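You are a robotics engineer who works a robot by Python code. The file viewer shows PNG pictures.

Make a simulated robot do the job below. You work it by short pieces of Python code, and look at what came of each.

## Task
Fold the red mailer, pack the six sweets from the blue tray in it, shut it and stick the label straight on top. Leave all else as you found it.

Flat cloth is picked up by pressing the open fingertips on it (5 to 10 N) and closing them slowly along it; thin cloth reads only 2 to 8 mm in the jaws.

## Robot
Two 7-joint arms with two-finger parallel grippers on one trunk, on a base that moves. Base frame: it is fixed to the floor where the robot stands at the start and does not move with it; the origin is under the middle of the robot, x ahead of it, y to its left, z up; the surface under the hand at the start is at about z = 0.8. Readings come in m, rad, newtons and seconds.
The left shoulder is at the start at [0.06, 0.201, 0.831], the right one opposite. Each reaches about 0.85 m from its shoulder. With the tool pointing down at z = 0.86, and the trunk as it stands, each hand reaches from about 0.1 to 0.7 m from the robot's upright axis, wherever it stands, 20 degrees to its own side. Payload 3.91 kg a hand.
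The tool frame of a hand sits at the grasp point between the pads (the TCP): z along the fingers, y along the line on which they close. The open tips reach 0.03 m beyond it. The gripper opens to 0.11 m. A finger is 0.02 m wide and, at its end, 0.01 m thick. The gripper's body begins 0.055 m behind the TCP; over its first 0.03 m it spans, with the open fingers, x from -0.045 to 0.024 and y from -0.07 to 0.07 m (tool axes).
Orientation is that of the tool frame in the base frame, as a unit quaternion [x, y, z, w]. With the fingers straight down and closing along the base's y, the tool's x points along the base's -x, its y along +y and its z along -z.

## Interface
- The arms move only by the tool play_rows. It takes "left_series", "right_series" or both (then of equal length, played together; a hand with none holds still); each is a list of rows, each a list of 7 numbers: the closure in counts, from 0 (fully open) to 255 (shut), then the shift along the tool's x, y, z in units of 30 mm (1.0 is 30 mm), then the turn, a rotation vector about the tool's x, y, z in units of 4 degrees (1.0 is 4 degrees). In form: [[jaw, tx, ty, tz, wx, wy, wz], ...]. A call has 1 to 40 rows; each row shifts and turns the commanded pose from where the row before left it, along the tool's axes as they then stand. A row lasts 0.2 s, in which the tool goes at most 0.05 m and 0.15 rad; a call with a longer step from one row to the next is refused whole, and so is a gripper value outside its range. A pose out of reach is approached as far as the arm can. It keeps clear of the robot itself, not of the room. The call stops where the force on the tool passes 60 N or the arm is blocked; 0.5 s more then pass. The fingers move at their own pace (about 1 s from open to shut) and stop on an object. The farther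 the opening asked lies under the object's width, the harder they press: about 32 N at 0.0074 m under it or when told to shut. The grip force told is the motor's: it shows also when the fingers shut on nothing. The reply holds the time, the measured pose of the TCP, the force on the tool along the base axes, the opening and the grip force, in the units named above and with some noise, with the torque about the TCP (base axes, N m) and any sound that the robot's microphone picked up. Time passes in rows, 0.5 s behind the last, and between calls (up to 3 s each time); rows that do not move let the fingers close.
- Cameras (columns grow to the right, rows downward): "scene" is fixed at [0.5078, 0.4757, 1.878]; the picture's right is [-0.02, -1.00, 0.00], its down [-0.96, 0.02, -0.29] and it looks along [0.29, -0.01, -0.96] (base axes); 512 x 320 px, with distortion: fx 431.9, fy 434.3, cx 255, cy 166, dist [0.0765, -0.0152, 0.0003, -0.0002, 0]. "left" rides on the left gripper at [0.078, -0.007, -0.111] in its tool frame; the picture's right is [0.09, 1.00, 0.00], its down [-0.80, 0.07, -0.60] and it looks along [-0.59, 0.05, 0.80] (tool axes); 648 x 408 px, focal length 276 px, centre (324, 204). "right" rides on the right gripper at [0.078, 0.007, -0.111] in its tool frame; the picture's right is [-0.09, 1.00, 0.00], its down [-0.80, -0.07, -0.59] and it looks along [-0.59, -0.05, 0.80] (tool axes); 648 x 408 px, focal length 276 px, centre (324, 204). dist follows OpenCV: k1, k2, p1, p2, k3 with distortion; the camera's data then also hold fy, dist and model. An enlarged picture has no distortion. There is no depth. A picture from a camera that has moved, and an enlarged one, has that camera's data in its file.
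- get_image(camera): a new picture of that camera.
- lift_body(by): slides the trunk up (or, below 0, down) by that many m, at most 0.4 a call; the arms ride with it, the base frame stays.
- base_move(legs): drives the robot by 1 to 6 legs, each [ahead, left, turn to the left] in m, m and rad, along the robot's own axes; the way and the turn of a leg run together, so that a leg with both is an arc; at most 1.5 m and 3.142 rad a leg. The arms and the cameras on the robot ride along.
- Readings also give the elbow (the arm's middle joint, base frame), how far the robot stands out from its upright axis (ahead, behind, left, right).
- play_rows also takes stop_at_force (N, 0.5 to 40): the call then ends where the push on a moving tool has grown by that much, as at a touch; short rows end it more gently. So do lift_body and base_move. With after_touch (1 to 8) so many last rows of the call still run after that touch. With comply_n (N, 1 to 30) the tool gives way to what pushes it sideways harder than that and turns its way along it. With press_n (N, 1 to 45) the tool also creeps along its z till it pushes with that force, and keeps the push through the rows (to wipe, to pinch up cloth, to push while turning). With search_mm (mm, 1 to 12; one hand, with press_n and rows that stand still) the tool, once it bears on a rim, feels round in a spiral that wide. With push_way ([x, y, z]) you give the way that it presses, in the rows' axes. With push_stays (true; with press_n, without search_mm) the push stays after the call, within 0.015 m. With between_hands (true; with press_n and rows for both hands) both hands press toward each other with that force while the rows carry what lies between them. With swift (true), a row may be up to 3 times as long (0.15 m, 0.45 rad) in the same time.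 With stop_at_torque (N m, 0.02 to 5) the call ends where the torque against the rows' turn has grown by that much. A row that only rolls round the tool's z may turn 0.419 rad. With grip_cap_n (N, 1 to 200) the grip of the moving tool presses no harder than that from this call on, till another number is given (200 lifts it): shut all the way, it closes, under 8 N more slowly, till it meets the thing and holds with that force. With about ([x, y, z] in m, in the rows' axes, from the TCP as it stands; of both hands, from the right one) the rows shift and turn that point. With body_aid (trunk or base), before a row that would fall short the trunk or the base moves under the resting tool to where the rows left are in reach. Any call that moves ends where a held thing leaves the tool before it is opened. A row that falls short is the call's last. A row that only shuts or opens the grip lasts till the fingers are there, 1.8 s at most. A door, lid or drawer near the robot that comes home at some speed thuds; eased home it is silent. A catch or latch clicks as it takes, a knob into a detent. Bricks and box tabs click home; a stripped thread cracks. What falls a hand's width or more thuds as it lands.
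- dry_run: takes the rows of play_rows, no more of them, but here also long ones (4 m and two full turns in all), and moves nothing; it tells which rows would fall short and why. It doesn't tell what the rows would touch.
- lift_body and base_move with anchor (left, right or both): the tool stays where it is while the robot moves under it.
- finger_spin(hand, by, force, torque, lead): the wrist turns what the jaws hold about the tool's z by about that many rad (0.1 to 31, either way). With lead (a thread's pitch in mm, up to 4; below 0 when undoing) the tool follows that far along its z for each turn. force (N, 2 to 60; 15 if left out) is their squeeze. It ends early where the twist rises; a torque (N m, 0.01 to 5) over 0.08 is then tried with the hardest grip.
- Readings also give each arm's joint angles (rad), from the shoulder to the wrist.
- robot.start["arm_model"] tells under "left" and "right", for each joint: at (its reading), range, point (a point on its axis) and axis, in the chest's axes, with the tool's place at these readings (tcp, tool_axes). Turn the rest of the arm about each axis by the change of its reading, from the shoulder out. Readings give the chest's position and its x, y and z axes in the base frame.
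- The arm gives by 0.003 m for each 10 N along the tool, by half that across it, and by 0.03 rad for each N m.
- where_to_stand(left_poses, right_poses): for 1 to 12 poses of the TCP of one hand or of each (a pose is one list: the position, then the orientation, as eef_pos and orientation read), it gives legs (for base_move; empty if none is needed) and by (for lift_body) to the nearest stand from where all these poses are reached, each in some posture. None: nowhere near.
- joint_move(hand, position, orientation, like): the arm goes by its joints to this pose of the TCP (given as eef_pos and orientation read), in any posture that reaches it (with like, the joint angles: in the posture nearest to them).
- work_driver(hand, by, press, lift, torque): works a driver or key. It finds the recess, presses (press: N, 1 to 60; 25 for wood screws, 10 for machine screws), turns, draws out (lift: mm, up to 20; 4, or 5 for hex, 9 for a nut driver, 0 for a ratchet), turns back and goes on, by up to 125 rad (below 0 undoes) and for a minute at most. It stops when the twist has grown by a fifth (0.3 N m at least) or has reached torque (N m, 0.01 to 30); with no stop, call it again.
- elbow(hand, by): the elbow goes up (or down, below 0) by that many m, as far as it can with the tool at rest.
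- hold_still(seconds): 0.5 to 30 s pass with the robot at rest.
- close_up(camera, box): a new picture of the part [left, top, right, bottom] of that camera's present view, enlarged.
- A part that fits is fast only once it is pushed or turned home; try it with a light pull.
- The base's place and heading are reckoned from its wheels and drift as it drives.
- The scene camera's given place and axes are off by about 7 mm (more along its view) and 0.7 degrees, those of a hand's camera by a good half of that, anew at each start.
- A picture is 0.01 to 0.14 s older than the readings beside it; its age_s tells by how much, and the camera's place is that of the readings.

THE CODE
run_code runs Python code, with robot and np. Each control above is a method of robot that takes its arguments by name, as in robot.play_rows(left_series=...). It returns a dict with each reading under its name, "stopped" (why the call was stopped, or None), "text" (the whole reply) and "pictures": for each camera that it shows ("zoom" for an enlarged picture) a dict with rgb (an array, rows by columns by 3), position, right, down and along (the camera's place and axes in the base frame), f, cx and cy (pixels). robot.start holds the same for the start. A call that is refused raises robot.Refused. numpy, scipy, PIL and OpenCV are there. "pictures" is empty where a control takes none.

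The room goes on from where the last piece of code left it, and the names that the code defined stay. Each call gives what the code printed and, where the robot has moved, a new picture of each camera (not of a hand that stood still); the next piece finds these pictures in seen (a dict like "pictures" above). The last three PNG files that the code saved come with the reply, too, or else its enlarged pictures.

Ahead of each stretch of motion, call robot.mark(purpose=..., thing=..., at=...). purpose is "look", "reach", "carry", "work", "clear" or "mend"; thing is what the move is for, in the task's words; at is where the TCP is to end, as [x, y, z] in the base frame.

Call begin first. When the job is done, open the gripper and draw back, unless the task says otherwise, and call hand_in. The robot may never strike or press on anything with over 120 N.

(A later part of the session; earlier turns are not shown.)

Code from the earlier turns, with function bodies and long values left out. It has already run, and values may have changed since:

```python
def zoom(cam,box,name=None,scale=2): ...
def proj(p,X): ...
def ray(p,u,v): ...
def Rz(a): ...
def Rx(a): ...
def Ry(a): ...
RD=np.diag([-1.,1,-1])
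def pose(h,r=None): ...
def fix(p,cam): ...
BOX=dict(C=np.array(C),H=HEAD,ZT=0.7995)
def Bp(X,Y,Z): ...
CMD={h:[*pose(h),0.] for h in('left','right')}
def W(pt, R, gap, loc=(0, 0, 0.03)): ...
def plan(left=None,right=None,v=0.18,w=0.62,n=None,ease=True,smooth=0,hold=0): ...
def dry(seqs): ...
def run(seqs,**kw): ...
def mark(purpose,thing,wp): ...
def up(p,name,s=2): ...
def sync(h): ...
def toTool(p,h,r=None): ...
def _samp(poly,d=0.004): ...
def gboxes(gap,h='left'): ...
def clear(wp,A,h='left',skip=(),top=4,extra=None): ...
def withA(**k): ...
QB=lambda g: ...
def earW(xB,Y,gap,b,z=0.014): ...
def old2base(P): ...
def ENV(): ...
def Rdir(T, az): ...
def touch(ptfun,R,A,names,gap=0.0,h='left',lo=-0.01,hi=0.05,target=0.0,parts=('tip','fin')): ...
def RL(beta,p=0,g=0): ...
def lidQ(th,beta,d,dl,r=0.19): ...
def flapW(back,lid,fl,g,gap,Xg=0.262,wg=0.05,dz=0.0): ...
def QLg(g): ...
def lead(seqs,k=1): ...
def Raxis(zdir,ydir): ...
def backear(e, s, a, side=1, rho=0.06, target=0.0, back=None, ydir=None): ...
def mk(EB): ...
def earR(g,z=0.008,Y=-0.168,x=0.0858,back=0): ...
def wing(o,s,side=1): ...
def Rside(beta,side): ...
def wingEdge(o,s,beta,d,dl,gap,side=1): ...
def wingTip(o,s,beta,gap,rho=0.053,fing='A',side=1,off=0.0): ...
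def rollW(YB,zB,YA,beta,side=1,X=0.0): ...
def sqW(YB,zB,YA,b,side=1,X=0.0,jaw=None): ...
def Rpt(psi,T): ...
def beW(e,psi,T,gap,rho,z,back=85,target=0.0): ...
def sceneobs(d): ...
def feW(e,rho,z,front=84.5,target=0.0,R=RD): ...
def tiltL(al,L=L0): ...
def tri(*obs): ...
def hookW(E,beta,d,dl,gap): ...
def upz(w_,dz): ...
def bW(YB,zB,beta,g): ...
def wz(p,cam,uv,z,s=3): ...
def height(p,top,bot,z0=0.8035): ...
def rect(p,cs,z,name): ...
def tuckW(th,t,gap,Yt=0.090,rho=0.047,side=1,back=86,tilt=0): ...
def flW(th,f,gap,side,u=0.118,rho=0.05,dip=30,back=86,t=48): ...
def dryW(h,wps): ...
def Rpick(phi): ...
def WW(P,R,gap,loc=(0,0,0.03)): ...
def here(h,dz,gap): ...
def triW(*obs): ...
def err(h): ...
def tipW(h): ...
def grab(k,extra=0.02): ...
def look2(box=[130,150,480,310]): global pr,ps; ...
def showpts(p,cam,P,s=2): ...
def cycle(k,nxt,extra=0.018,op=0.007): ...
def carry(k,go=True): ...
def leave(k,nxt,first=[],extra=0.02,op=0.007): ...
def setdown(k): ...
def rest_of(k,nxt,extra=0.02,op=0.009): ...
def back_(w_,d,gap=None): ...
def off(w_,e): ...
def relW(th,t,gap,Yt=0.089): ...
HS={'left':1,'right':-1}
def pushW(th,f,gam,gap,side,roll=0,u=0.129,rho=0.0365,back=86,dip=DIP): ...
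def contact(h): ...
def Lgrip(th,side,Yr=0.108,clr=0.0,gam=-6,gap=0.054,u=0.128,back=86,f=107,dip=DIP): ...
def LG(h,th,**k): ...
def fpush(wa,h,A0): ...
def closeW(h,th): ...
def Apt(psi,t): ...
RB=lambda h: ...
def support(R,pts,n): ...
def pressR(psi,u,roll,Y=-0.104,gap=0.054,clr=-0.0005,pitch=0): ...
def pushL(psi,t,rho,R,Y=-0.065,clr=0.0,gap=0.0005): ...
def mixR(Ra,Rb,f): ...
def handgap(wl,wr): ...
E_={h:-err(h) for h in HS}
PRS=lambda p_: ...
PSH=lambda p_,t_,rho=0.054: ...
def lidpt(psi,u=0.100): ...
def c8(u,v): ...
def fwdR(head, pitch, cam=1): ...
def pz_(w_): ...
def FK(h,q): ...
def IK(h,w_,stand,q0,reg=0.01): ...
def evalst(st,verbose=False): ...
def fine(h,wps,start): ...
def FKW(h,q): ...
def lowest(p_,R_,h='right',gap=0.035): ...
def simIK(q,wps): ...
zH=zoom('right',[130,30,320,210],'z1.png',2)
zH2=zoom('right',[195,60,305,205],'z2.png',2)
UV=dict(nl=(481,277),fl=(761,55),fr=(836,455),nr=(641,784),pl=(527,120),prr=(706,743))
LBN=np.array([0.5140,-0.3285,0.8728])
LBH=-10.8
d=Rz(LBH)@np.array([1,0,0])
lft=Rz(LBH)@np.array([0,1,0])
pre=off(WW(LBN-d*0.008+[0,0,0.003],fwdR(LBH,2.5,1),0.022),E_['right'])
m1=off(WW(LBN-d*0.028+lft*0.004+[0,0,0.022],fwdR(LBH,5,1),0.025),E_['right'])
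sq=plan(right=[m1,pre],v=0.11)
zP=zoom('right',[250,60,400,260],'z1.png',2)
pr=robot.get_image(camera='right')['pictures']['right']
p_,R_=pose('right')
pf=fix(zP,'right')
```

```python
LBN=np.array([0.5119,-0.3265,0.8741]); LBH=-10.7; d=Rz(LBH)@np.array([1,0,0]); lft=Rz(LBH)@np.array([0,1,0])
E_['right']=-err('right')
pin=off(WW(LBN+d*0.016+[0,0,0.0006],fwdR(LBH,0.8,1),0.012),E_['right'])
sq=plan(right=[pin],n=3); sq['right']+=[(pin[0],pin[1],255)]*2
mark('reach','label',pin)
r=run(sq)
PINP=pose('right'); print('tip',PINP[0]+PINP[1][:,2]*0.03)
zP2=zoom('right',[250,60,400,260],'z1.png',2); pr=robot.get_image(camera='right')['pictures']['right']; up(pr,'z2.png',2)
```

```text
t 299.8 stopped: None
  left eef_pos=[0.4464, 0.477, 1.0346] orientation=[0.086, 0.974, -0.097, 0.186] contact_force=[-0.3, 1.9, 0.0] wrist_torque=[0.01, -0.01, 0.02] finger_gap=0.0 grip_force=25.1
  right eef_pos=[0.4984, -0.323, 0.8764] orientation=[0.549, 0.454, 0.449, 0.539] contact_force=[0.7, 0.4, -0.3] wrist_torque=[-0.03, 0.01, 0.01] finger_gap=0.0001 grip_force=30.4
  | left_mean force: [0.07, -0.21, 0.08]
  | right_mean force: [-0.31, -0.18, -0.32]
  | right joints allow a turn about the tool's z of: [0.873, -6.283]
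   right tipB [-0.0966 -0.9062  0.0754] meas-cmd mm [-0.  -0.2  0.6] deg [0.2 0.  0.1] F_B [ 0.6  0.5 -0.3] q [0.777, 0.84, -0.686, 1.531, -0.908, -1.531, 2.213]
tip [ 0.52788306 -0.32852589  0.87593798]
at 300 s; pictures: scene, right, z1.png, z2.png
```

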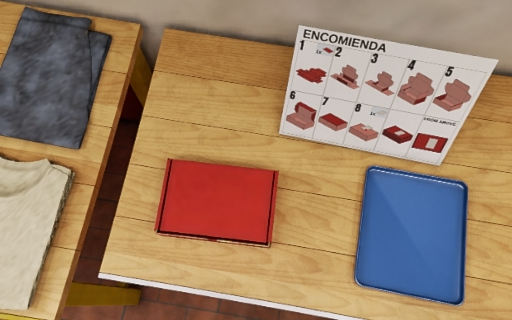

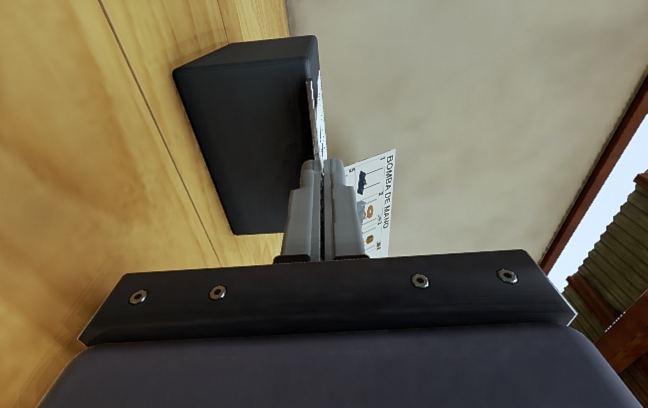

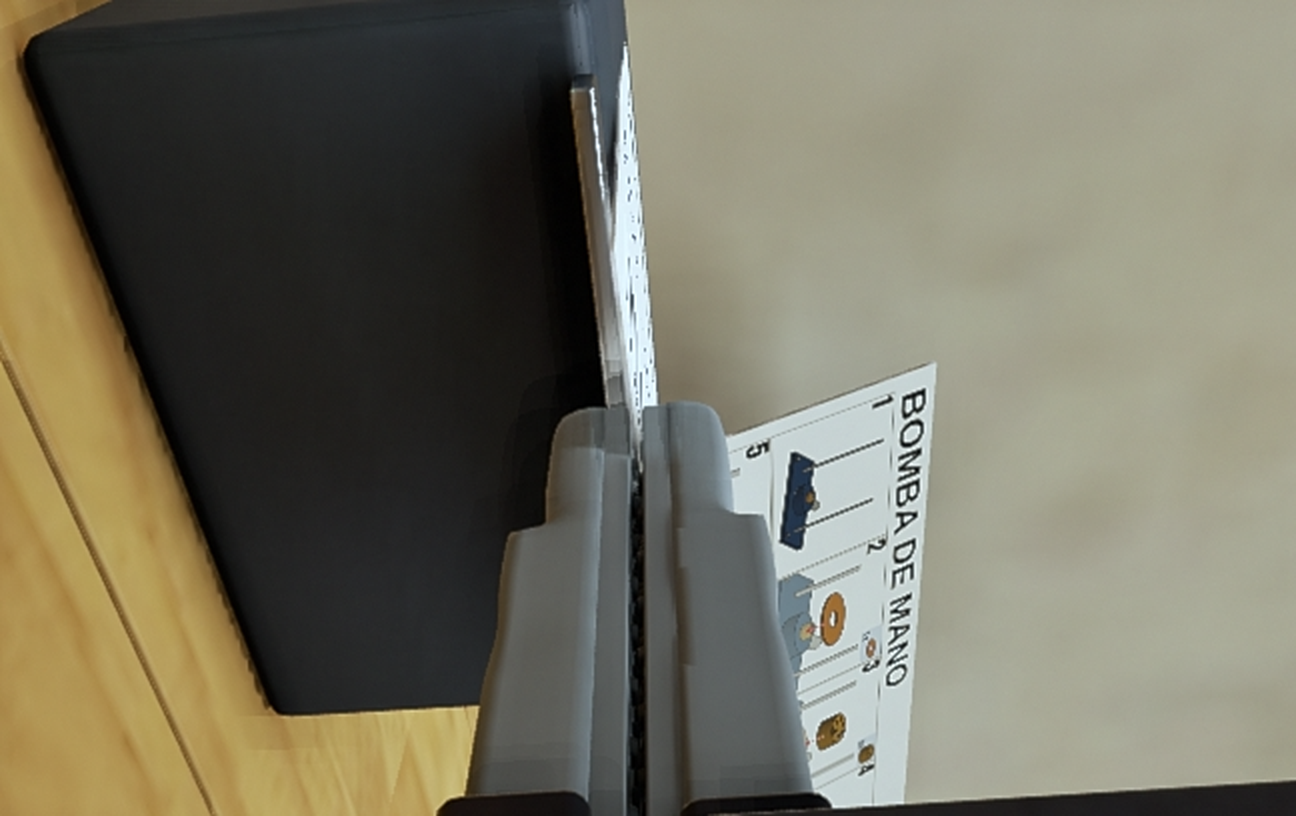

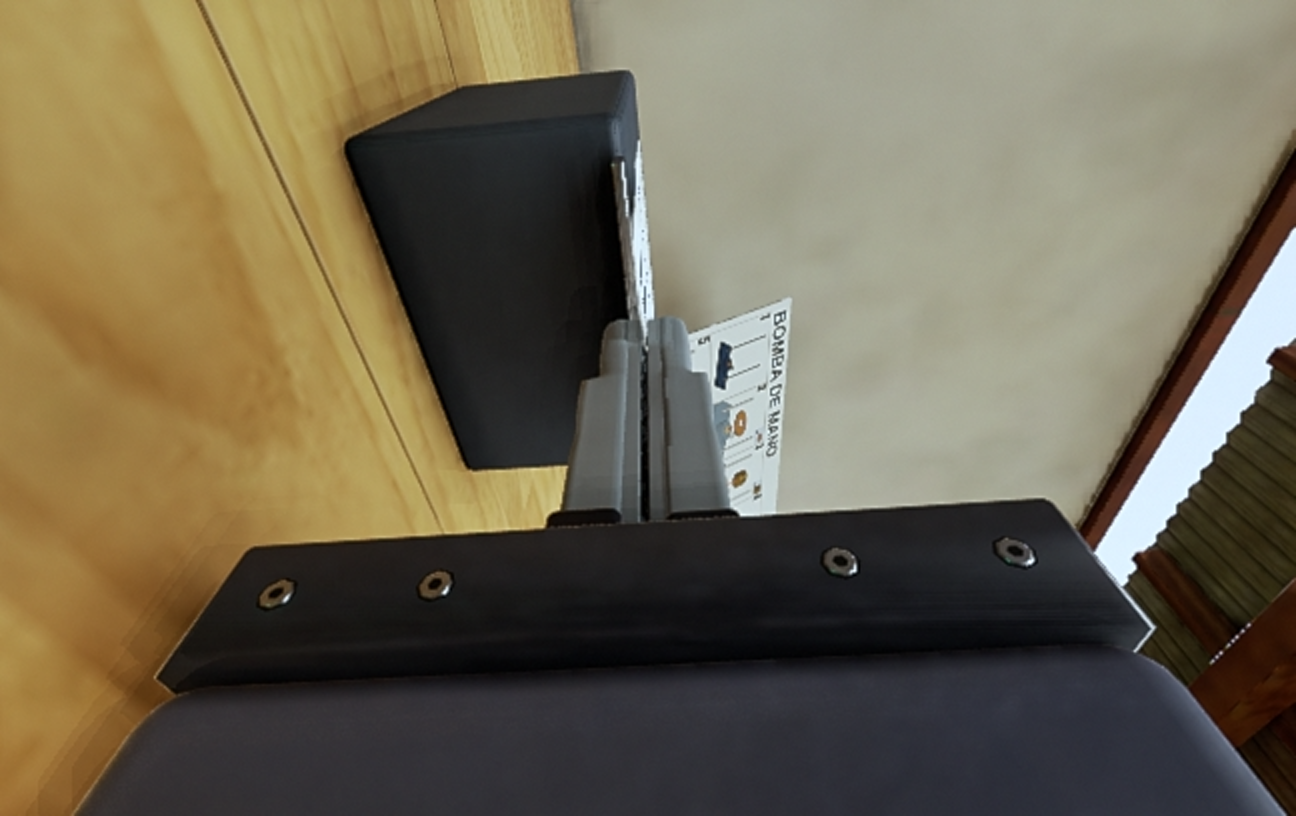

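```python
c0=tuple(CMD['right'])
w1=off(c0,-d*0.008+[0,0,0.020])
mark('carry','label',w1)
r=run(plan(right=[w1],n=5,ease=False),stop_at_force=7)
print(r['text'][-400:])
zP3=zoom('right',[200,30,400,260],'z1.png',2)
```

```text
t 301.2 stopped: None
  left eef_pos=[0.4463, 0.477, 1.0345] orientation=[0.086, 0.974, -0.097, 0.186] contact_force=[0.4, -0.7, -0.1] wrist_torque=[0.03, 0.02, 0.03] finger_gap=0.0 grip_force=24.8
  right eef_pos=[0.4905, -0.3208, 0.8962] orientation=[0.55, 0.454, 0.449, 0.539] contact_force=[0.1, 0.4, 0.1] wrist_torque=[-0.01, 0.0, -0.01] finger_gap=0.0001 grip_force=30.2
  | right joints allow a turn about the tool's z of: [0.873, -6.283]
   right tipB [-0.1047 -0.9052  0.0952] meas-cmd mm [-0.1  0.5  0.4] deg [0.3 0.1 0. ] F_B [0.  0.4 0.1] q [0.752, 0.792, -0.724, 1.569, -0.925, -1.543, 2.236]
.724, 1.569, -0.925, -1.543, 2.236]
right_elbow: [0.3206, -0.0916, 1.1438]
right joints allow a turn about the tool's z of: [0.873, -6.283]
trunk travel left (down, up): [-0.424, 0.166]
robot x, y, heading: [0.1073, 0.3563, -0.045]
stands out: [0.449, 0.287, 0.4, 0.693]
chest position: [0.107, 0.356, 0.9806]
chest axes: [[0.9987, -0.0509, -0.0009], [0.0509, 0.9987, 0.0009], [0.0009, -0.0009, 1.0]]
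at 301 s; pictures: scene, right, z1.png
```

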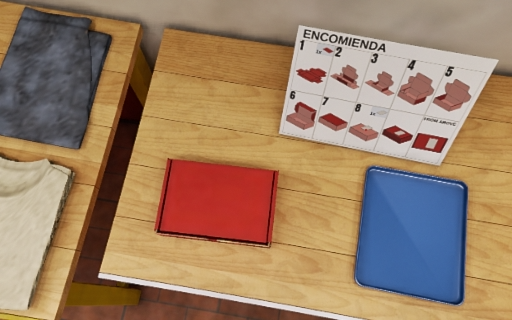

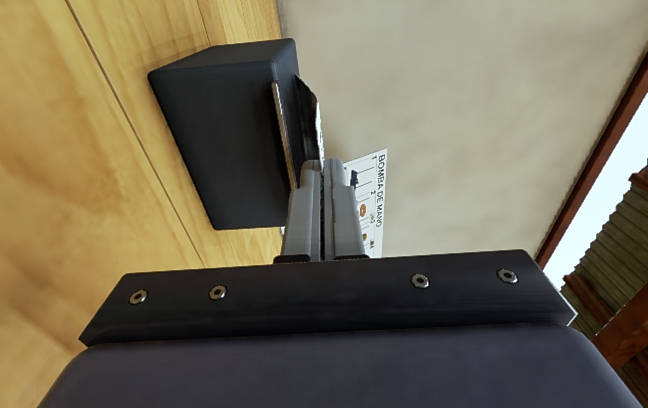

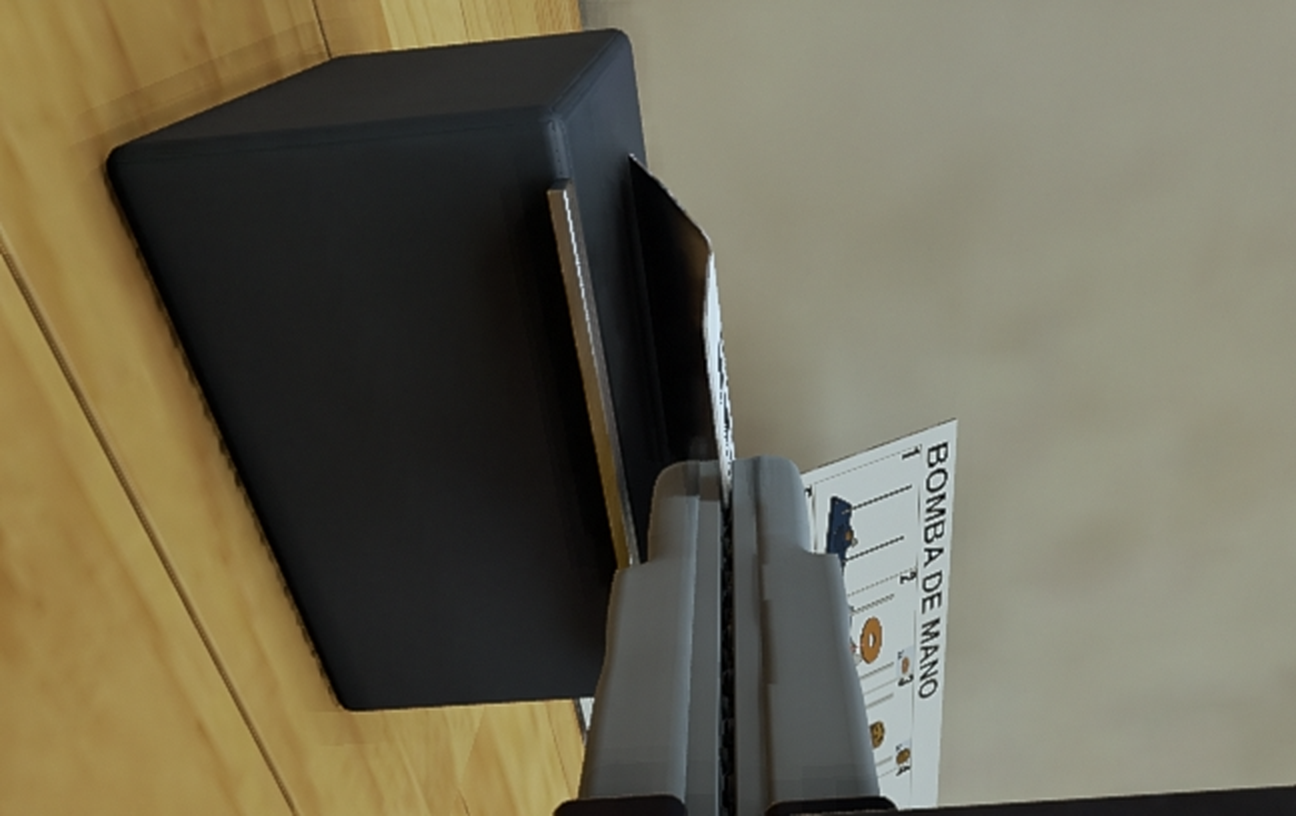

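```python
def ontoolx(pic,uv,s=2,x=0.0375):
    pf=fix(pic,'right'); uv=(np.array(uv,float)+.5)/s-.5; dv=ray(pf,uv[0],uv[1]); p_,R_=pose('right')
    o=R_.T@(pf['position']-p_); dv=R_.T@dv; P=o+dv*(x-o[0])/dv[0]; return np.round(P-[0,0,0.03],4),round(float((p_+R_@P)[2]),4)
for uv in ((632,154),(670,196),(697,226),(711,250),(708,300),(706,332)): print(uv,ontoolx(zP3,uv))
```

```text
(632, 154) (array([ 0.0375, -0.0194,  0.0907]), 0.8749)
(670, 196) (array([ 0.0375, -0.009 ,  0.0503]), 0.886)
(697, 226) (array([ 0.0375, -0.0034,  0.0284]), 0.892)
(711, 250) (array([ 0.0375, -0.0008,  0.0142]), 0.8948)
(708, 300) (array([ 0.0375, -0.0008, -0.0087]), 0.8952)
(706, 332) (array([ 0.0375, -0.0008, -0.0206]), 0.8954)
at 301 s; pictures: none, as the robot has not moved
```

```python
c0=tuple(CMD['right']); JS=255
def WJ(P,R): w_=WW(np.array(P),R,0.0); return (w_[0],w_[1],JS)
CR=[WJ((0.525,-0.315,0.945),fwdR(LBH,0,1)),WJ((0.56,-0.22,0.985),fwdR(-10,0,1)),WJ((0.645,0.06,0.995),fwdR(-9,2,1)),WJ((0.685,0.33,0.985),fwdR(BOX['H'],4,1))]
RLw=Ry(-18)@Rx(-22)@Rz(-90)@RD; print(np.round(RLw,2))
LS=W((0.04,0.11,0.17),RLw,0.0005); cl=tuple(CMD['left'])
CL=[WW(np.array([0.60,0.62,1.02]),mixR(cl[1],LS[1],0.5),0.0005),LS]
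sq=plan(left=CL,right=CR,v=0.22)
print([round(handgap(a,b),2) for a,b in zip(sq['left'],sq['right'])]); dry(sq)
plc=WJ(Bp(-0.038,0,0.099),fwdR(BOX['H'],9,1)); ab=WJ(Bp(-0.038,0,0.15),fwdR(BOX['H'],6,1)); lp=W((0.045,0,0.083),RLw,0.0005)
dry({'left':sq['left']+[LS,LS,lp,lp],'right':sq['right']+[ab,plc,plc,back_(plc,0.05)]}); print(handgap(LS,ab),handgap(lp,plc))
```

```text
[[ 0.12  0.95  0.29]
 [ 0.93  0.   -0.37]
 [-0.36  0.31 -0.88]]
[np.float64(0.65), np.float64(0.64), np.float64(0.62), np.float64(0.6), np.float64(0.58), np.float64(0.56), np.float64(0.54), np.float64(0.52), np.float64(0.5), np.float64(0.47), np.float64(0.44), np.float64(0.41), np.float64(0.38), np.float64(0.35), np.float64(0.33), np.float64(0.3), np.float64(0.28), np.float64(0.27)]
dry(18 rows): every row is in reach
dry(22 rows): every row is in reach
0.11430067939260458 0.031711502623224176
at 301 s; pictures: scene
```

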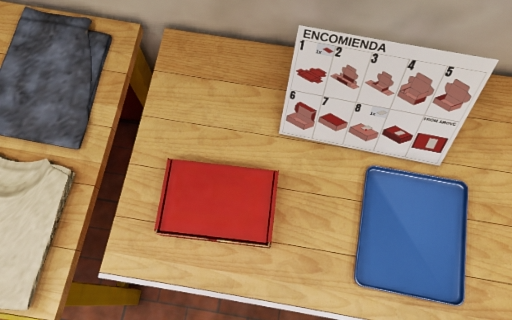

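```python
RLw=Ry(-13)@Rx(-22)@Rz(-90)@RD
LS=W((0.04,0.11,0.17),RLw,0.0005)
CL=[WW(np.array([0.60,0.62,1.02]),mixR(cl[1],LS[1],0.5),0.0005),LS]
sq=plan(left=CL,right=CR,v=0.22,smooth=1) if False else plan(left=CL,right=CR,v=0.22)
print([np.round(w_[0]+w_[1][:,2]*0.03,3) for w_ in sq['right'][:4]]); dry(sq)
mark('carry','label',CR[-1])
r=run(sq)
ps=zoom('scene',[130,120,380,276],'z2.png',3); zR=zoom('right',[150,20,450,260],'z3.png',2); pl=robot.get_image(camera='left')['pictures']['left']; up(pl,'z1.png',2)
```

```text
[array([ 0.522, -0.322,  0.916]), array([ 0.529, -0.304,  0.95 ]), array([ 0.543, -0.266,  0.966]), array([ 0.557, -0.229,  0.981])]
dry(18 rows): every row is in reach
t 305.4 stopped: None
  left eef_pos=[0.7964, 0.6725, 0.9956] orientation=[0.749, 0.625, -0.068, 0.209] contact_force=[0.2, -0.1, -0.5] wrist_torque=[0.0, -0.01, -0.01] finger_gap=0.0 grip_force=24.9
  right eef_pos=[0.6549, 0.3351, 0.9867] orientation=[0.55, 0.482, 0.447, 0.515] contact_force=[-0.8, 0.1, -0.2] wrist_torque=[0.02, -0.02, -0.02] finger_gap=0.0001 grip_force=30.4
  | left joints allow a turn about the tool's z of: [0.0, 0.0]
  | right joints allow a turn about the tool's z of: [3.665, -5.236]
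   left tipB [0.0368 0.1112 0.168 ] meas-cmd mm [-3.1  1.6 -2. ] deg [ 0.1 -0.2  0.3] F_B [ 0.2 -0.1 -0.5] q [0.243, 1.119, -0.106, 0.058, 0.206, 1.801, -1.95]
   right tipB [-0.033  -0.2313  0.1841] meas-cmd mm [-0.5  0.9 -0.4] deg [-0.3  0.   0.2] F_B [-0.8 -0.  -0.2] q [-0.791, 0.815, -0.164, 1.958, 0.845, -1.194, 1.025]
at 305 s; pictures: scene, right, left, z2.png, z3.png, z1.png
```

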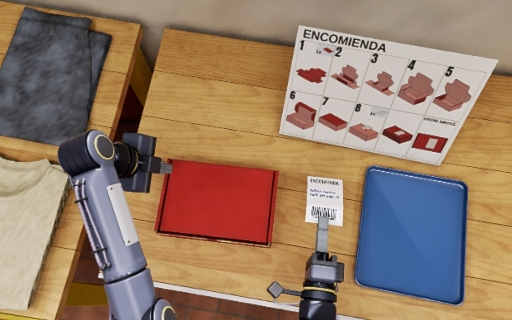

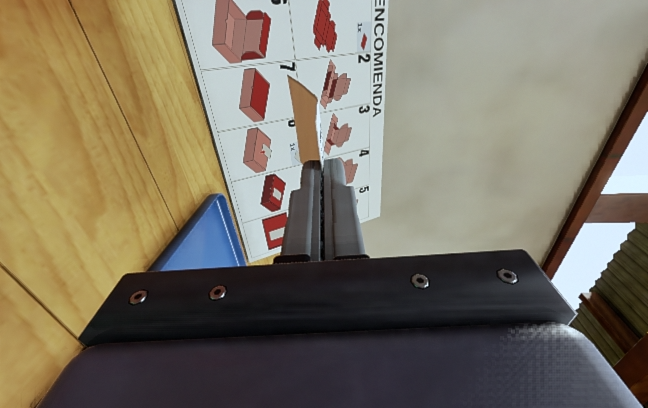

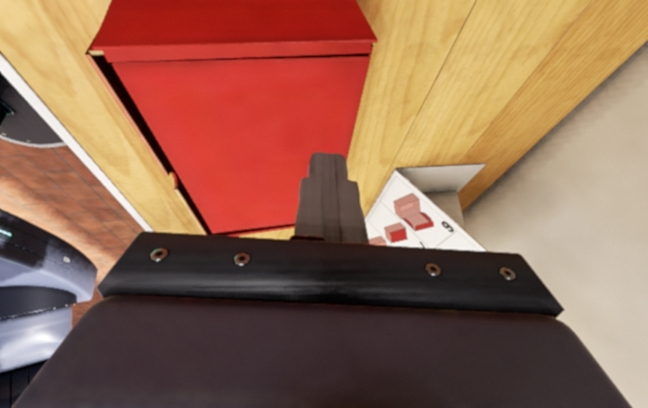

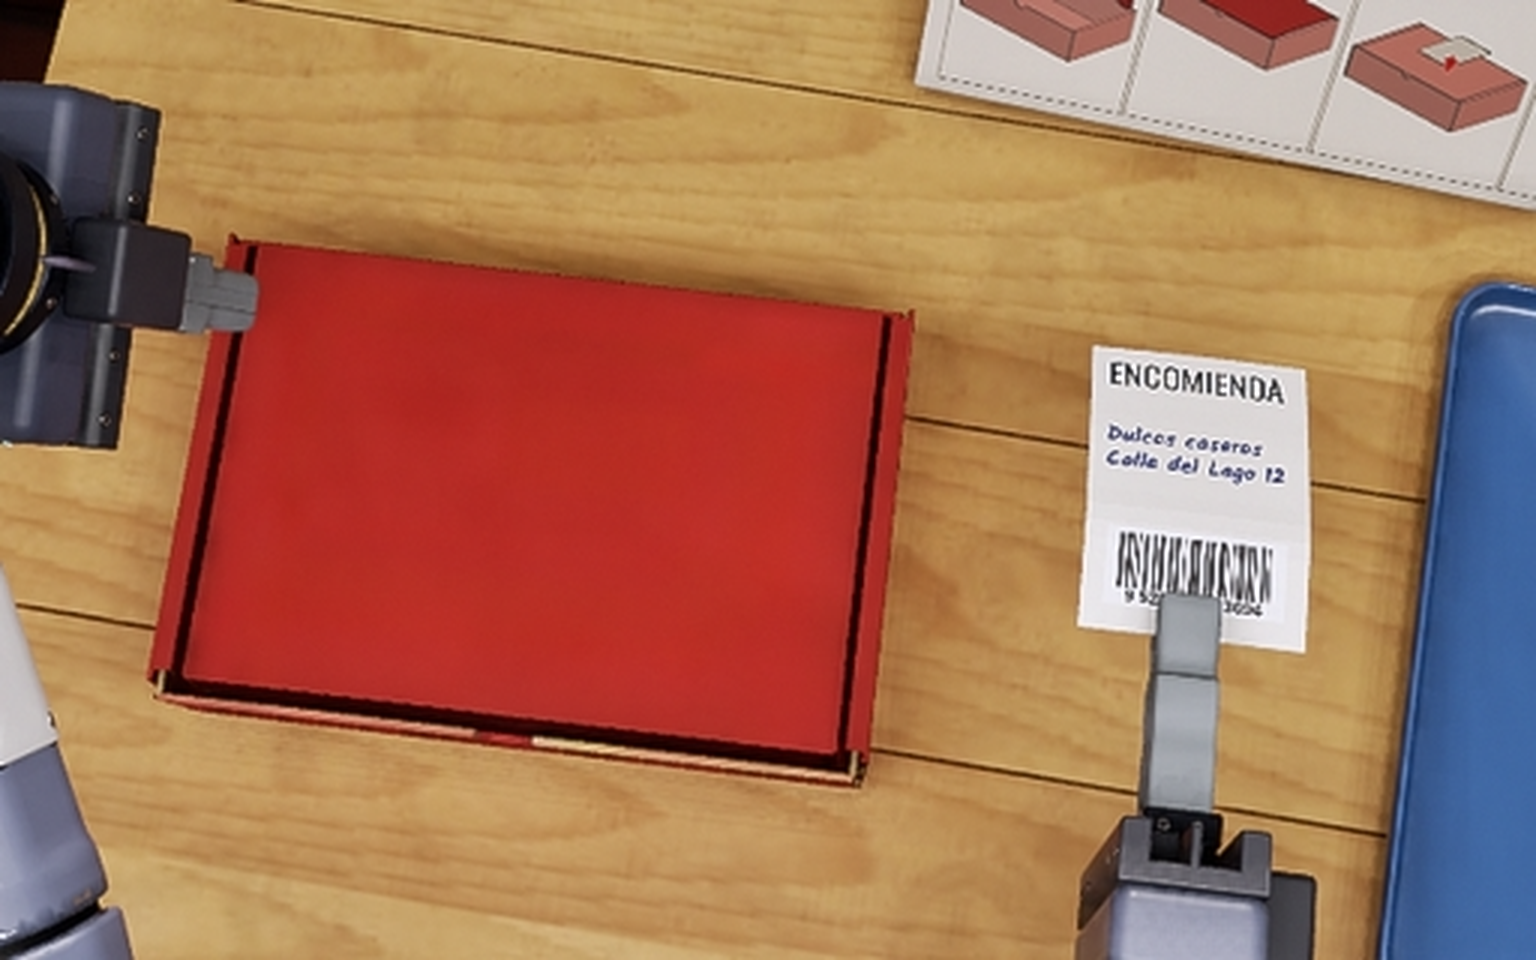

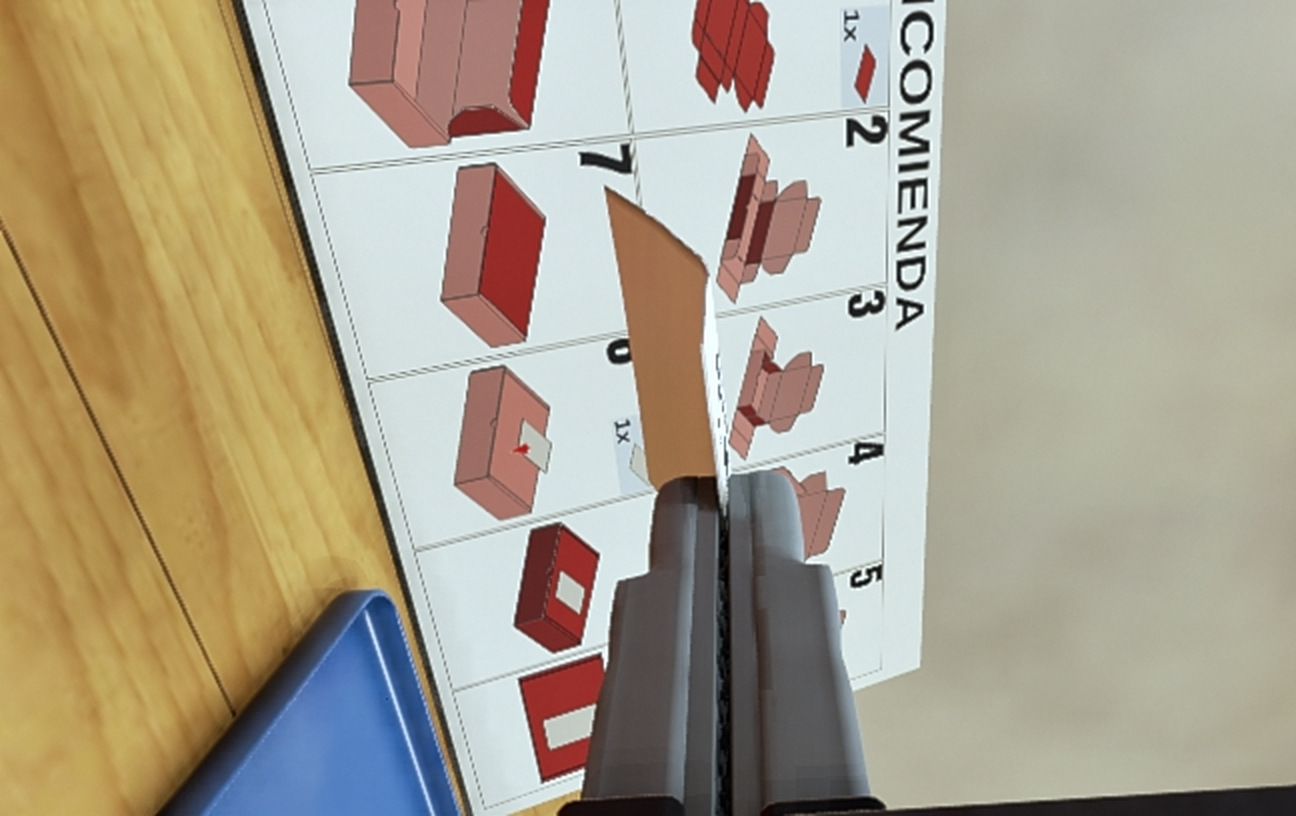

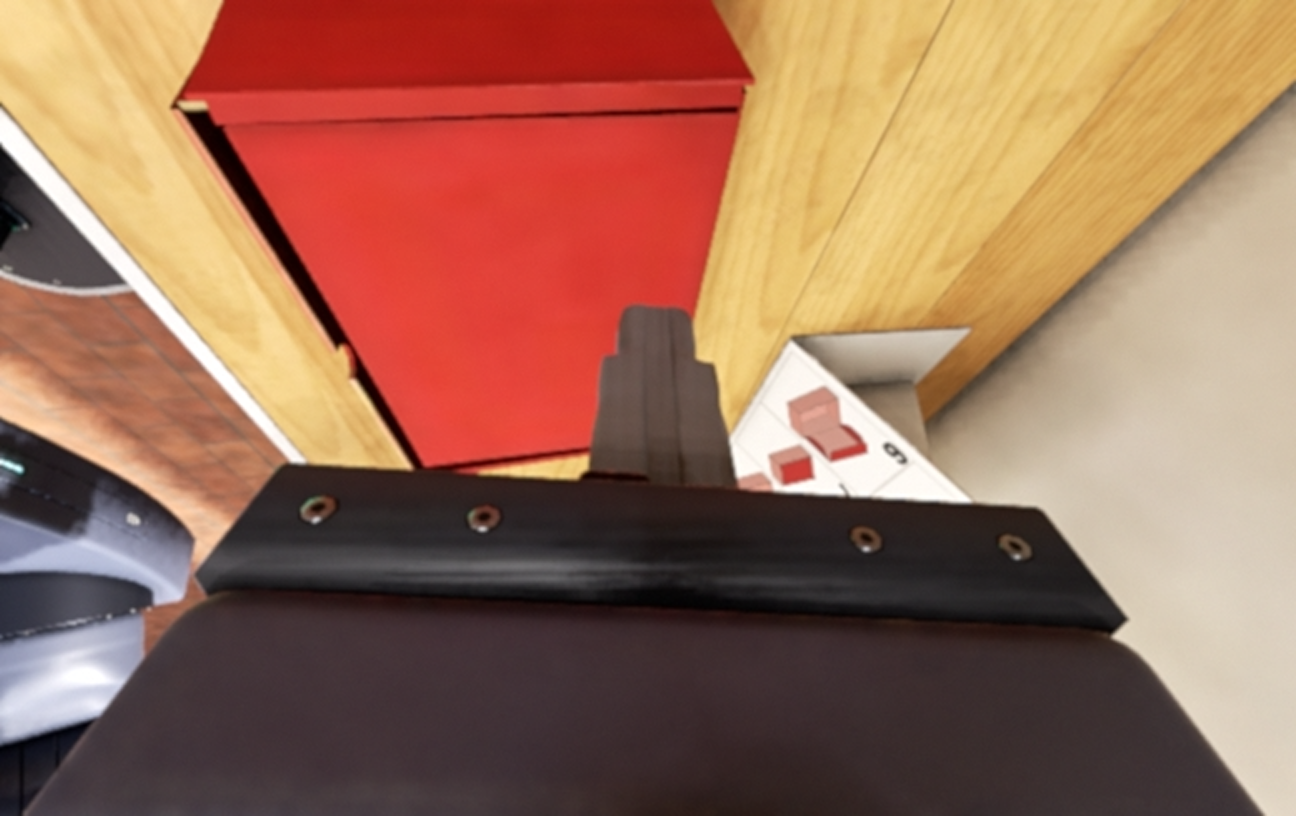

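```python
prof=[ontoolx(zR,uv) for uv in ((605,186),(667,226),(706,265),(700,346))]
for x in prof: print(x)
pT,RT=pose('right'); tip=pT+RT[:,2]*0.03
zn=tip[2]+0.001; zf=prof[0][1]
LN=[wz(ps,'scene',uv,zn,3) for uv in((1078,626),(1305,652))]; LF=[wz(ps,'scene',uv,zf,3) for uv in((1093,345),(1305,368))]
ang=lambda v: round(float(np.degrees(np.arctan2(v[1],v[0]))),2)
print('near',np.round(LN,4),'far',np.round(LF,4))
print('near edge',np.linalg.norm(LN[0]-LN[1]),ang(LN[0]-LN[1])-90,'far edge',np.linalg.norm(LF[0]-LF[1]),ang(LF[0]-LF[1])-90,'axis',ang(LF[0]+LF[1]-LN[0]-LN[1]),np.linalg.norm((LF[0]+LF[1]-LN[0]-LN[1])[:2])/2,'hand',ang(RT[:,2]))
print('near mid in tool',np.round(RT.T@((LN[0]+LN[1])/2-tip),4))
ft=wz(ps,'scene',(1190,597),tip[2]+0.008,3); print('finger tip seen',np.round(ft,4),'read',np.round(tip,4))
L2=np.array([wz(ps,'scene',uv,0.8835,3) for uv in((258,246),(882,314),(835,754),(184,677))]); print(np.round(L2,4),np.round(L2.mean(0),4))
print([ang(L2[0]-L2[1])-90,ang(L2[3]-L2[2])-90,ang(L2[0]-L2[3]),ang(L2[1]-L2[2])])
a=wz(pl,'left',(226,127),0.8005+0.0805,2); b=wz(pl,'left',(738,113),0.8005+0.0845,2); c=wz(pl,'left',(422,467),0.8005+0.0805,2)
print('left cam: FL',np.round(a,4),'BL',np.round(b,4),'FR',np.round(c,4),ang(b-a),ang(a-c)-90,np.linalg.norm(b-a),np.linalg.norm(a-c),'centre',np.round((b+c)/2,4))
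pLt=pose('left'); print('left tip seen',np.round(wz(ps,'scene',(257,303),(pLt[0]+pLt[1]@[-0.009,0,0.03])[2],3),4),np.round(pLt[0]+pLt[1]@[-0.009,0,0.03],4))
```

```text
(array([ 0.0375, -0.0247,  0.0961]), 0.9531)
(array([ 0.0375, -0.0081,  0.0531]), 0.9727)
(array([0.0375, 0.    , 0.024 ]), 0.9828)
(array([ 0.0375, -0.0001, -0.0145]), 0.9853)
near [[0.6754 0.3648 0.9856]
 [0.665  0.2887 0.9856]] far [[0.7834 0.3494 0.9531]
 [0.7733 0.2733 0.9531]]
near edge 0.07678022934167707 -7.780000000000001 far edge 0.07674426360756016 -7.599999999999994 axis -8.08 0.10920531008100651 hand -7.81
near mid in tool [-0.0062  0.     -0.0136]
finger tip seen [0.6832 0.3274 0.9926] read [0.6845 0.331  0.9846]
[[0.8503 0.6654 0.8835]
 [0.8176 0.4213 0.8835]
 [0.6476 0.4446 0.8835]
 [0.6812 0.6869 0.8835]] [0.7492 0.5546 0.8835]
[-7.6299999999999955, -7.900000000000006, -7.27, -7.8]
left cam: FL [0.6859 0.6884 0.881 ] BL [0.8526 0.6666 0.885 ] FR [0.6494 0.4458 0.881 ] -7.42 -8.560000000000002 0.16811975244627766 0.24530827959959725 centre [0.751  0.5562 0.883 ]
left tip seen [0.7995 0.6484 0.9718] [0.7993 0.6524 0.9718]
at 305 s; pictures: none, as the robot has not moved
```

```python
LC=np.array([0.7500,0.5575,0.8005]); LH=-7.7
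def Lp(x,y,z): return LC+Rz(LH)@np.array([x,y,0])+[0,0,z]
BOX['C']=(LC-Rz(LH)@np.array([0.003,0,0]))[:2]; BOX['H']=LH
E_={h:-err(h) for h in HS}
HH=LH-0.05
def holdR(x,h_,pitch): return off(WJ(Lp(x,0.0024,0.0815+h_),fwdR(HH,pitch,1)),E_['right'])
ab=holdR(-0.032,0.053,11); m1=off(WJ(Lp(-0.033,-0.07,0.0815+0.075),fwdR(HH,9,1)),E_['right'])
def dabL(x,y,clr,R=None,gap=0.0005):
    R=RLw if R is None else R
    sp=support(R,[(a,b,0.03) for a in(-0.009,0.009) for b in(-0.01-gap/2,0.01+gap/2)],np.array([0,0,1.])); loc=np.array([sp[0],0,0.03])
    z=0.0825+x*0.02+clr+(R@(loc-sp))[2]
    return off(WW(Lp(x,y,z),Rz(LH)@R,gap,tuple(loc)),E_['left'])
lh=dabL(0.040,0.065,0.07)
sq=plan(left=[lh],right=[m1,ab],v=0.18)
print([round(handgap(a,b),3) for a,b in zip(sq['left'],sq['right'])]); dry(sq)
print(handgap(dabL(0.036,0,0),holdR(-0.041,0.016,11)),clear(off(holdR(-0.041,0.016,11),-E_['right']),Apt(-1.3,86),'right',top=4))
mark('carry','label',ab)
r=run(sq)
ps=zoom('scene',[140,140,300,240],'z2.png',3); zR=zoom('right',[150,20,450,260],'z3.png',2); pl=robot.get_image(camera='left')['pictures']['left']; up(pl,'z1.png',2)
```

```text
[np.float64(0.258), np.float64(0.223), np.float64(0.191), np.float64(0.162), np.float64(0.141), np.float64(0.115), np.float64(0.085), np.float64(0.073)]
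dry(8 rows): every row is in reach
0.04180623722308204 [(5.0, 'finm', 'lid'), (6.1, 'tipm', 'lid'), (8.5, 'finm', 'front'), (8.7, 'finm', 'tuck')]
t 307.5 stopped: None
  left eef_pos=[0.7924, 0.6204, 0.9869] orientation=[0.749, 0.625, -0.068, 0.209] contact_force=[0.2, -1.2, -0.1] wrist_torque=[0.03, 0.05, -0.03] finger_gap=0.0 grip_force=24.6
  right eef_pos=[0.6892, 0.5689, 0.9408] orientation=[0.582, 0.508, 0.417, 0.478] contact_force=[-0.2, -0.3, -0.5] wrist_torque=[-0.01, -0.02, 0.04] finger_gap=0.0001 grip_force=30.5
  | left joints allow a turn about the tool's z of: [1.047, -5.061]
  | right joints allow a turn about the tool's z of: [3.316, -3.491]
   left tipB [0.0429 0.0568 0.1593] meas-cmd mm [-2.5  1.7 -1.6] deg [ 0.1 -0.2 -0. ] F_B [ 0.4 -1.2 -0.1] q [0.138, 0.939, -0.117, 0.499, 0.183, 1.536, -1.922]
   right tipB [-0.0294  0.0031  0.1345] meas-cmd mm [-0.7  1.7 -0.3] deg [ 0.   0.2 -0. ] F_B [-0.2 -0.3 -0.5] q [-0.941, 1.328, 0.016, 1.105, 1.285, -1.157, 0.531]
at 308 s; pictures: scene, right, left, z2.png, z3.png, z1.png
```

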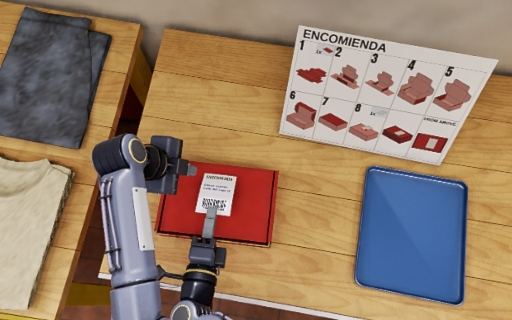

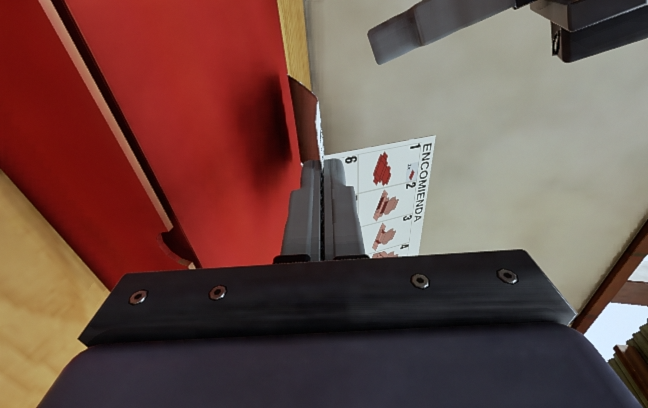

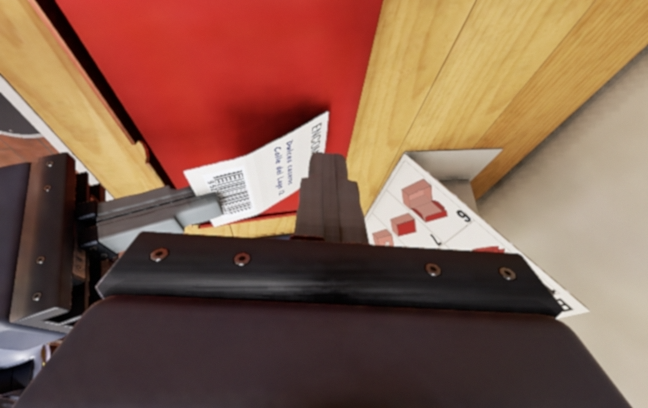

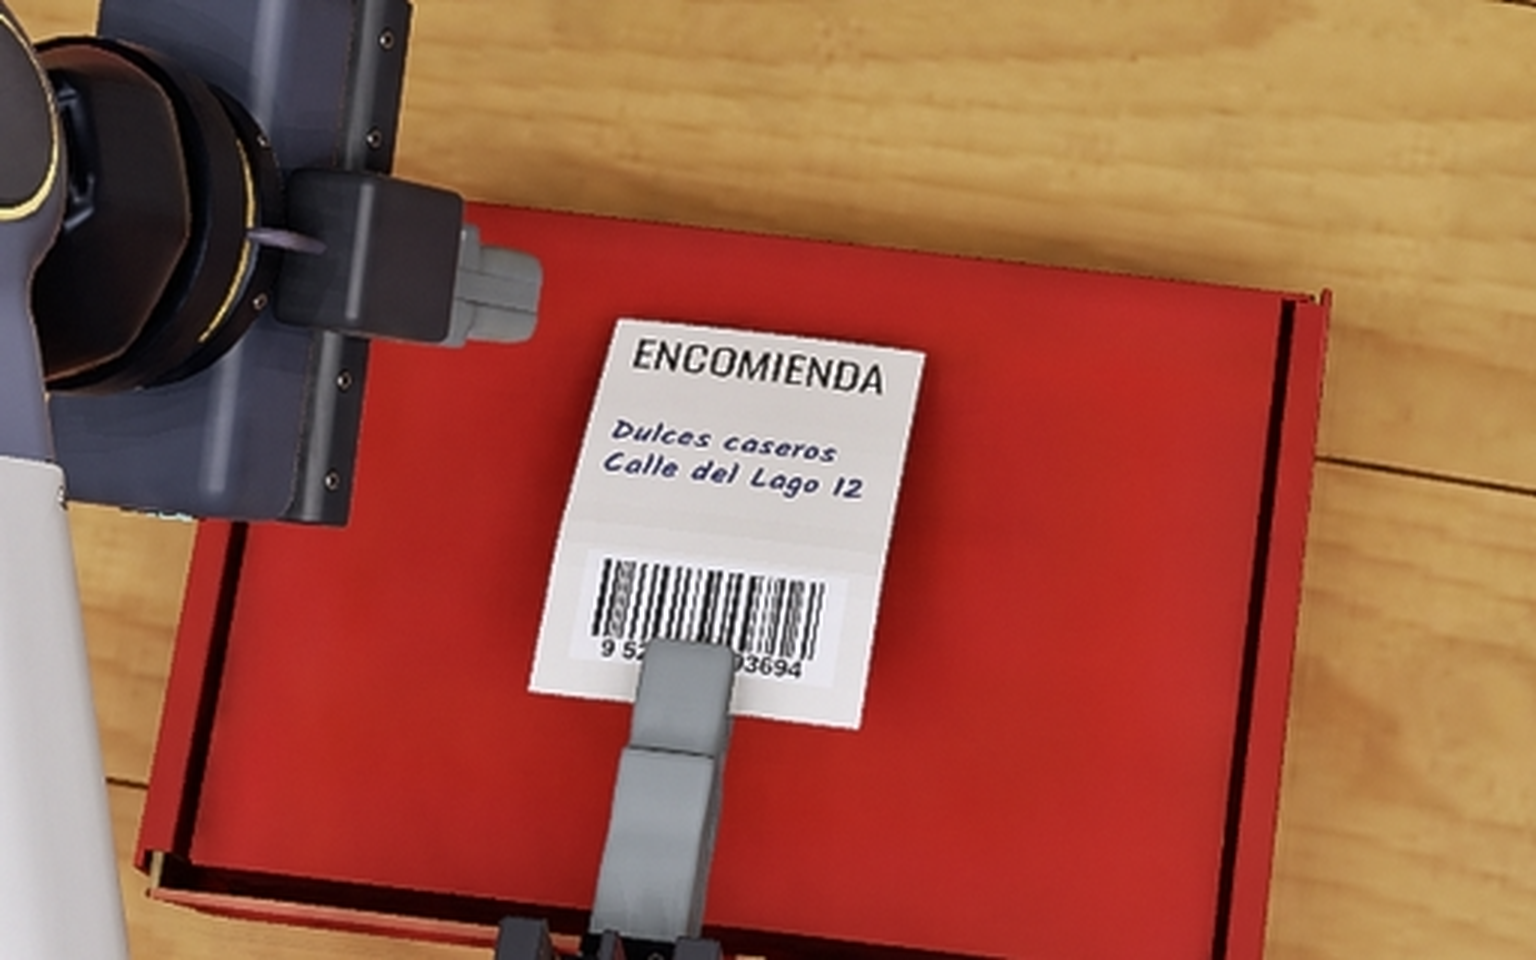

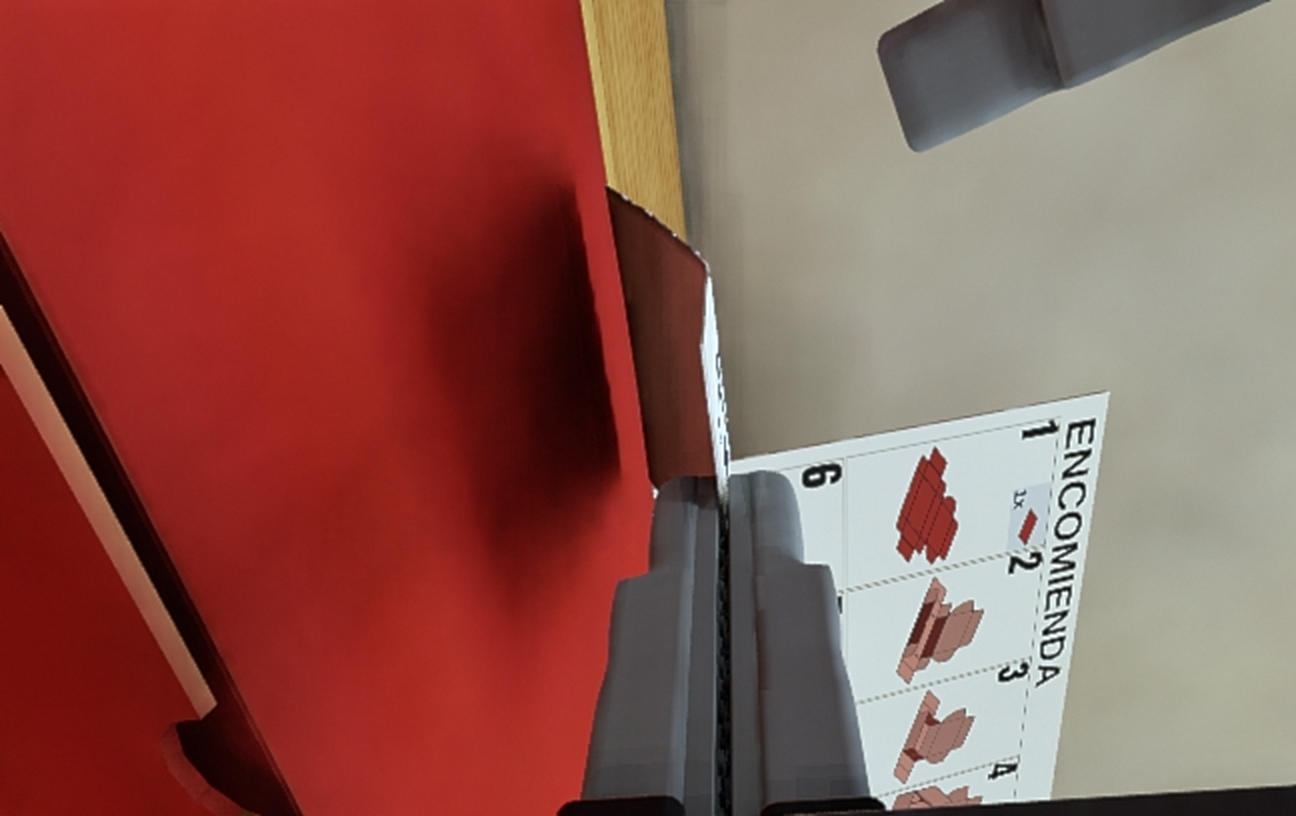

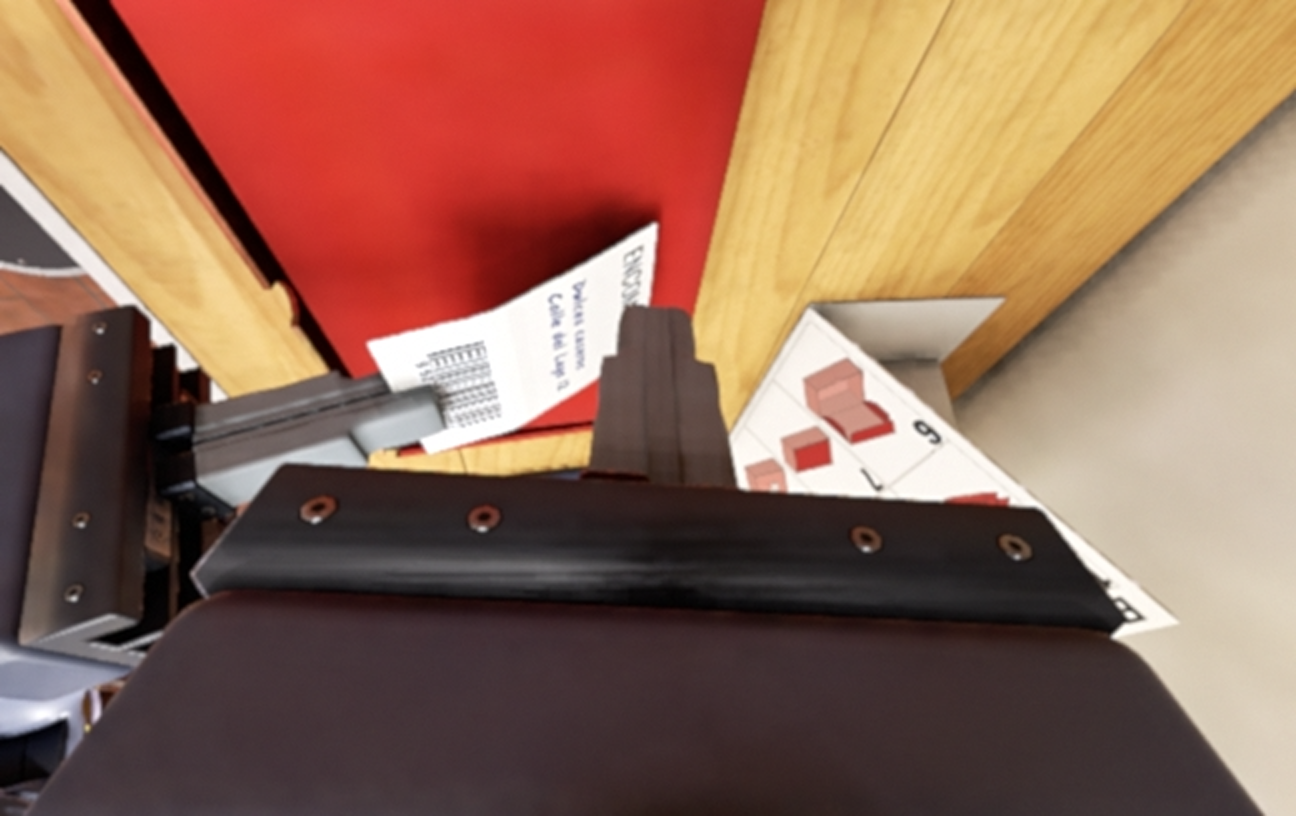

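```python
pT,RT=pose('right'); tip=pT+RT[:,2]*0.03; f_=ontoolx(zR,(606,186)); print(f_)
zn=tip[2]+0.0145*np.sin(np.radians(11)); zf=f_[1]
LN=[wz(ps,'scene',uv,zn,3) for uv in((528,690),(859,729))]; LF=[wz(ps,'scene',uv,zf,3) for uv in((618,318),(926,353))]
C0=L2.mean(0); toL=lambda P: np.round(Rz(-LH)@(P-C0),4)
print([toL(P) for P in LN+LF]); print('edges',ang(LN[0]-LN[1])-90,ang(LF[0]-LF[1])-90,'axis',ang(LF[0]+LF[1]-LN[0]-LN[1]))
E1=[wz(ps,'scene',uv,0.885,3) for uv in((467,201),(1282,295))]; E2=[wz(ps,'scene',uv,0.881,3) for uv in((190,862),(1000,957))]
print('lid back edge',[toL(P) for P in E1],ang(E1[0]-E1[1])-90,'front',[toL(P) for P in E2],ang(E2[0]-E2[1])-90)
print('right lid edge',[toL(wz(ps,'scene',uv,z_,3)) for uv,z_ in(((1282,297),0.885),((1213,955),0.881))],'left',[toL(wz(ps,'scene',uv,z_,3)) for uv,z_ in(((248,523),0.883),((190,862),0.881))])
print('far-left corner, two cams',triW((pl,'left',(657,223),2),(zR,'right',(606,186),2)))
```

```text
(array([ 0.0375, -0.0246,  0.1001]), 0.8913)
[array([-0.0448,  0.0401,  0.0542]), array([-0.0451, -0.0365,  0.0542]), array([0.0588, 0.0395, 0.0078]), array([ 0.0586, -0.0373,  0.0078])]
edges -7.959999999999994 -7.8700000000000045 axis -8.07
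lid back edge [array([0.0866, 0.0827, 0.0015]), array([ 0.0855, -0.1234,  0.0015])] -8.010000000000005 front [array([-0.0849,  0.1231, -0.0025]), array([-0.0854, -0.0729, -0.0025])] -7.849999999999994
right lid edge [array([ 0.085 , -0.1234,  0.0015]), array([-0.0792, -0.1235, -0.0025])] left [array([-0.0012,  0.1233, -0.0005]), array([-0.0849,  0.1231, -0.0025])]
far-left corner, two cams (array([0.8145, 0.5884, 0.8932]), [2.0, 2.0])
at 308 s; pictures: none, as the robot has not moved
```

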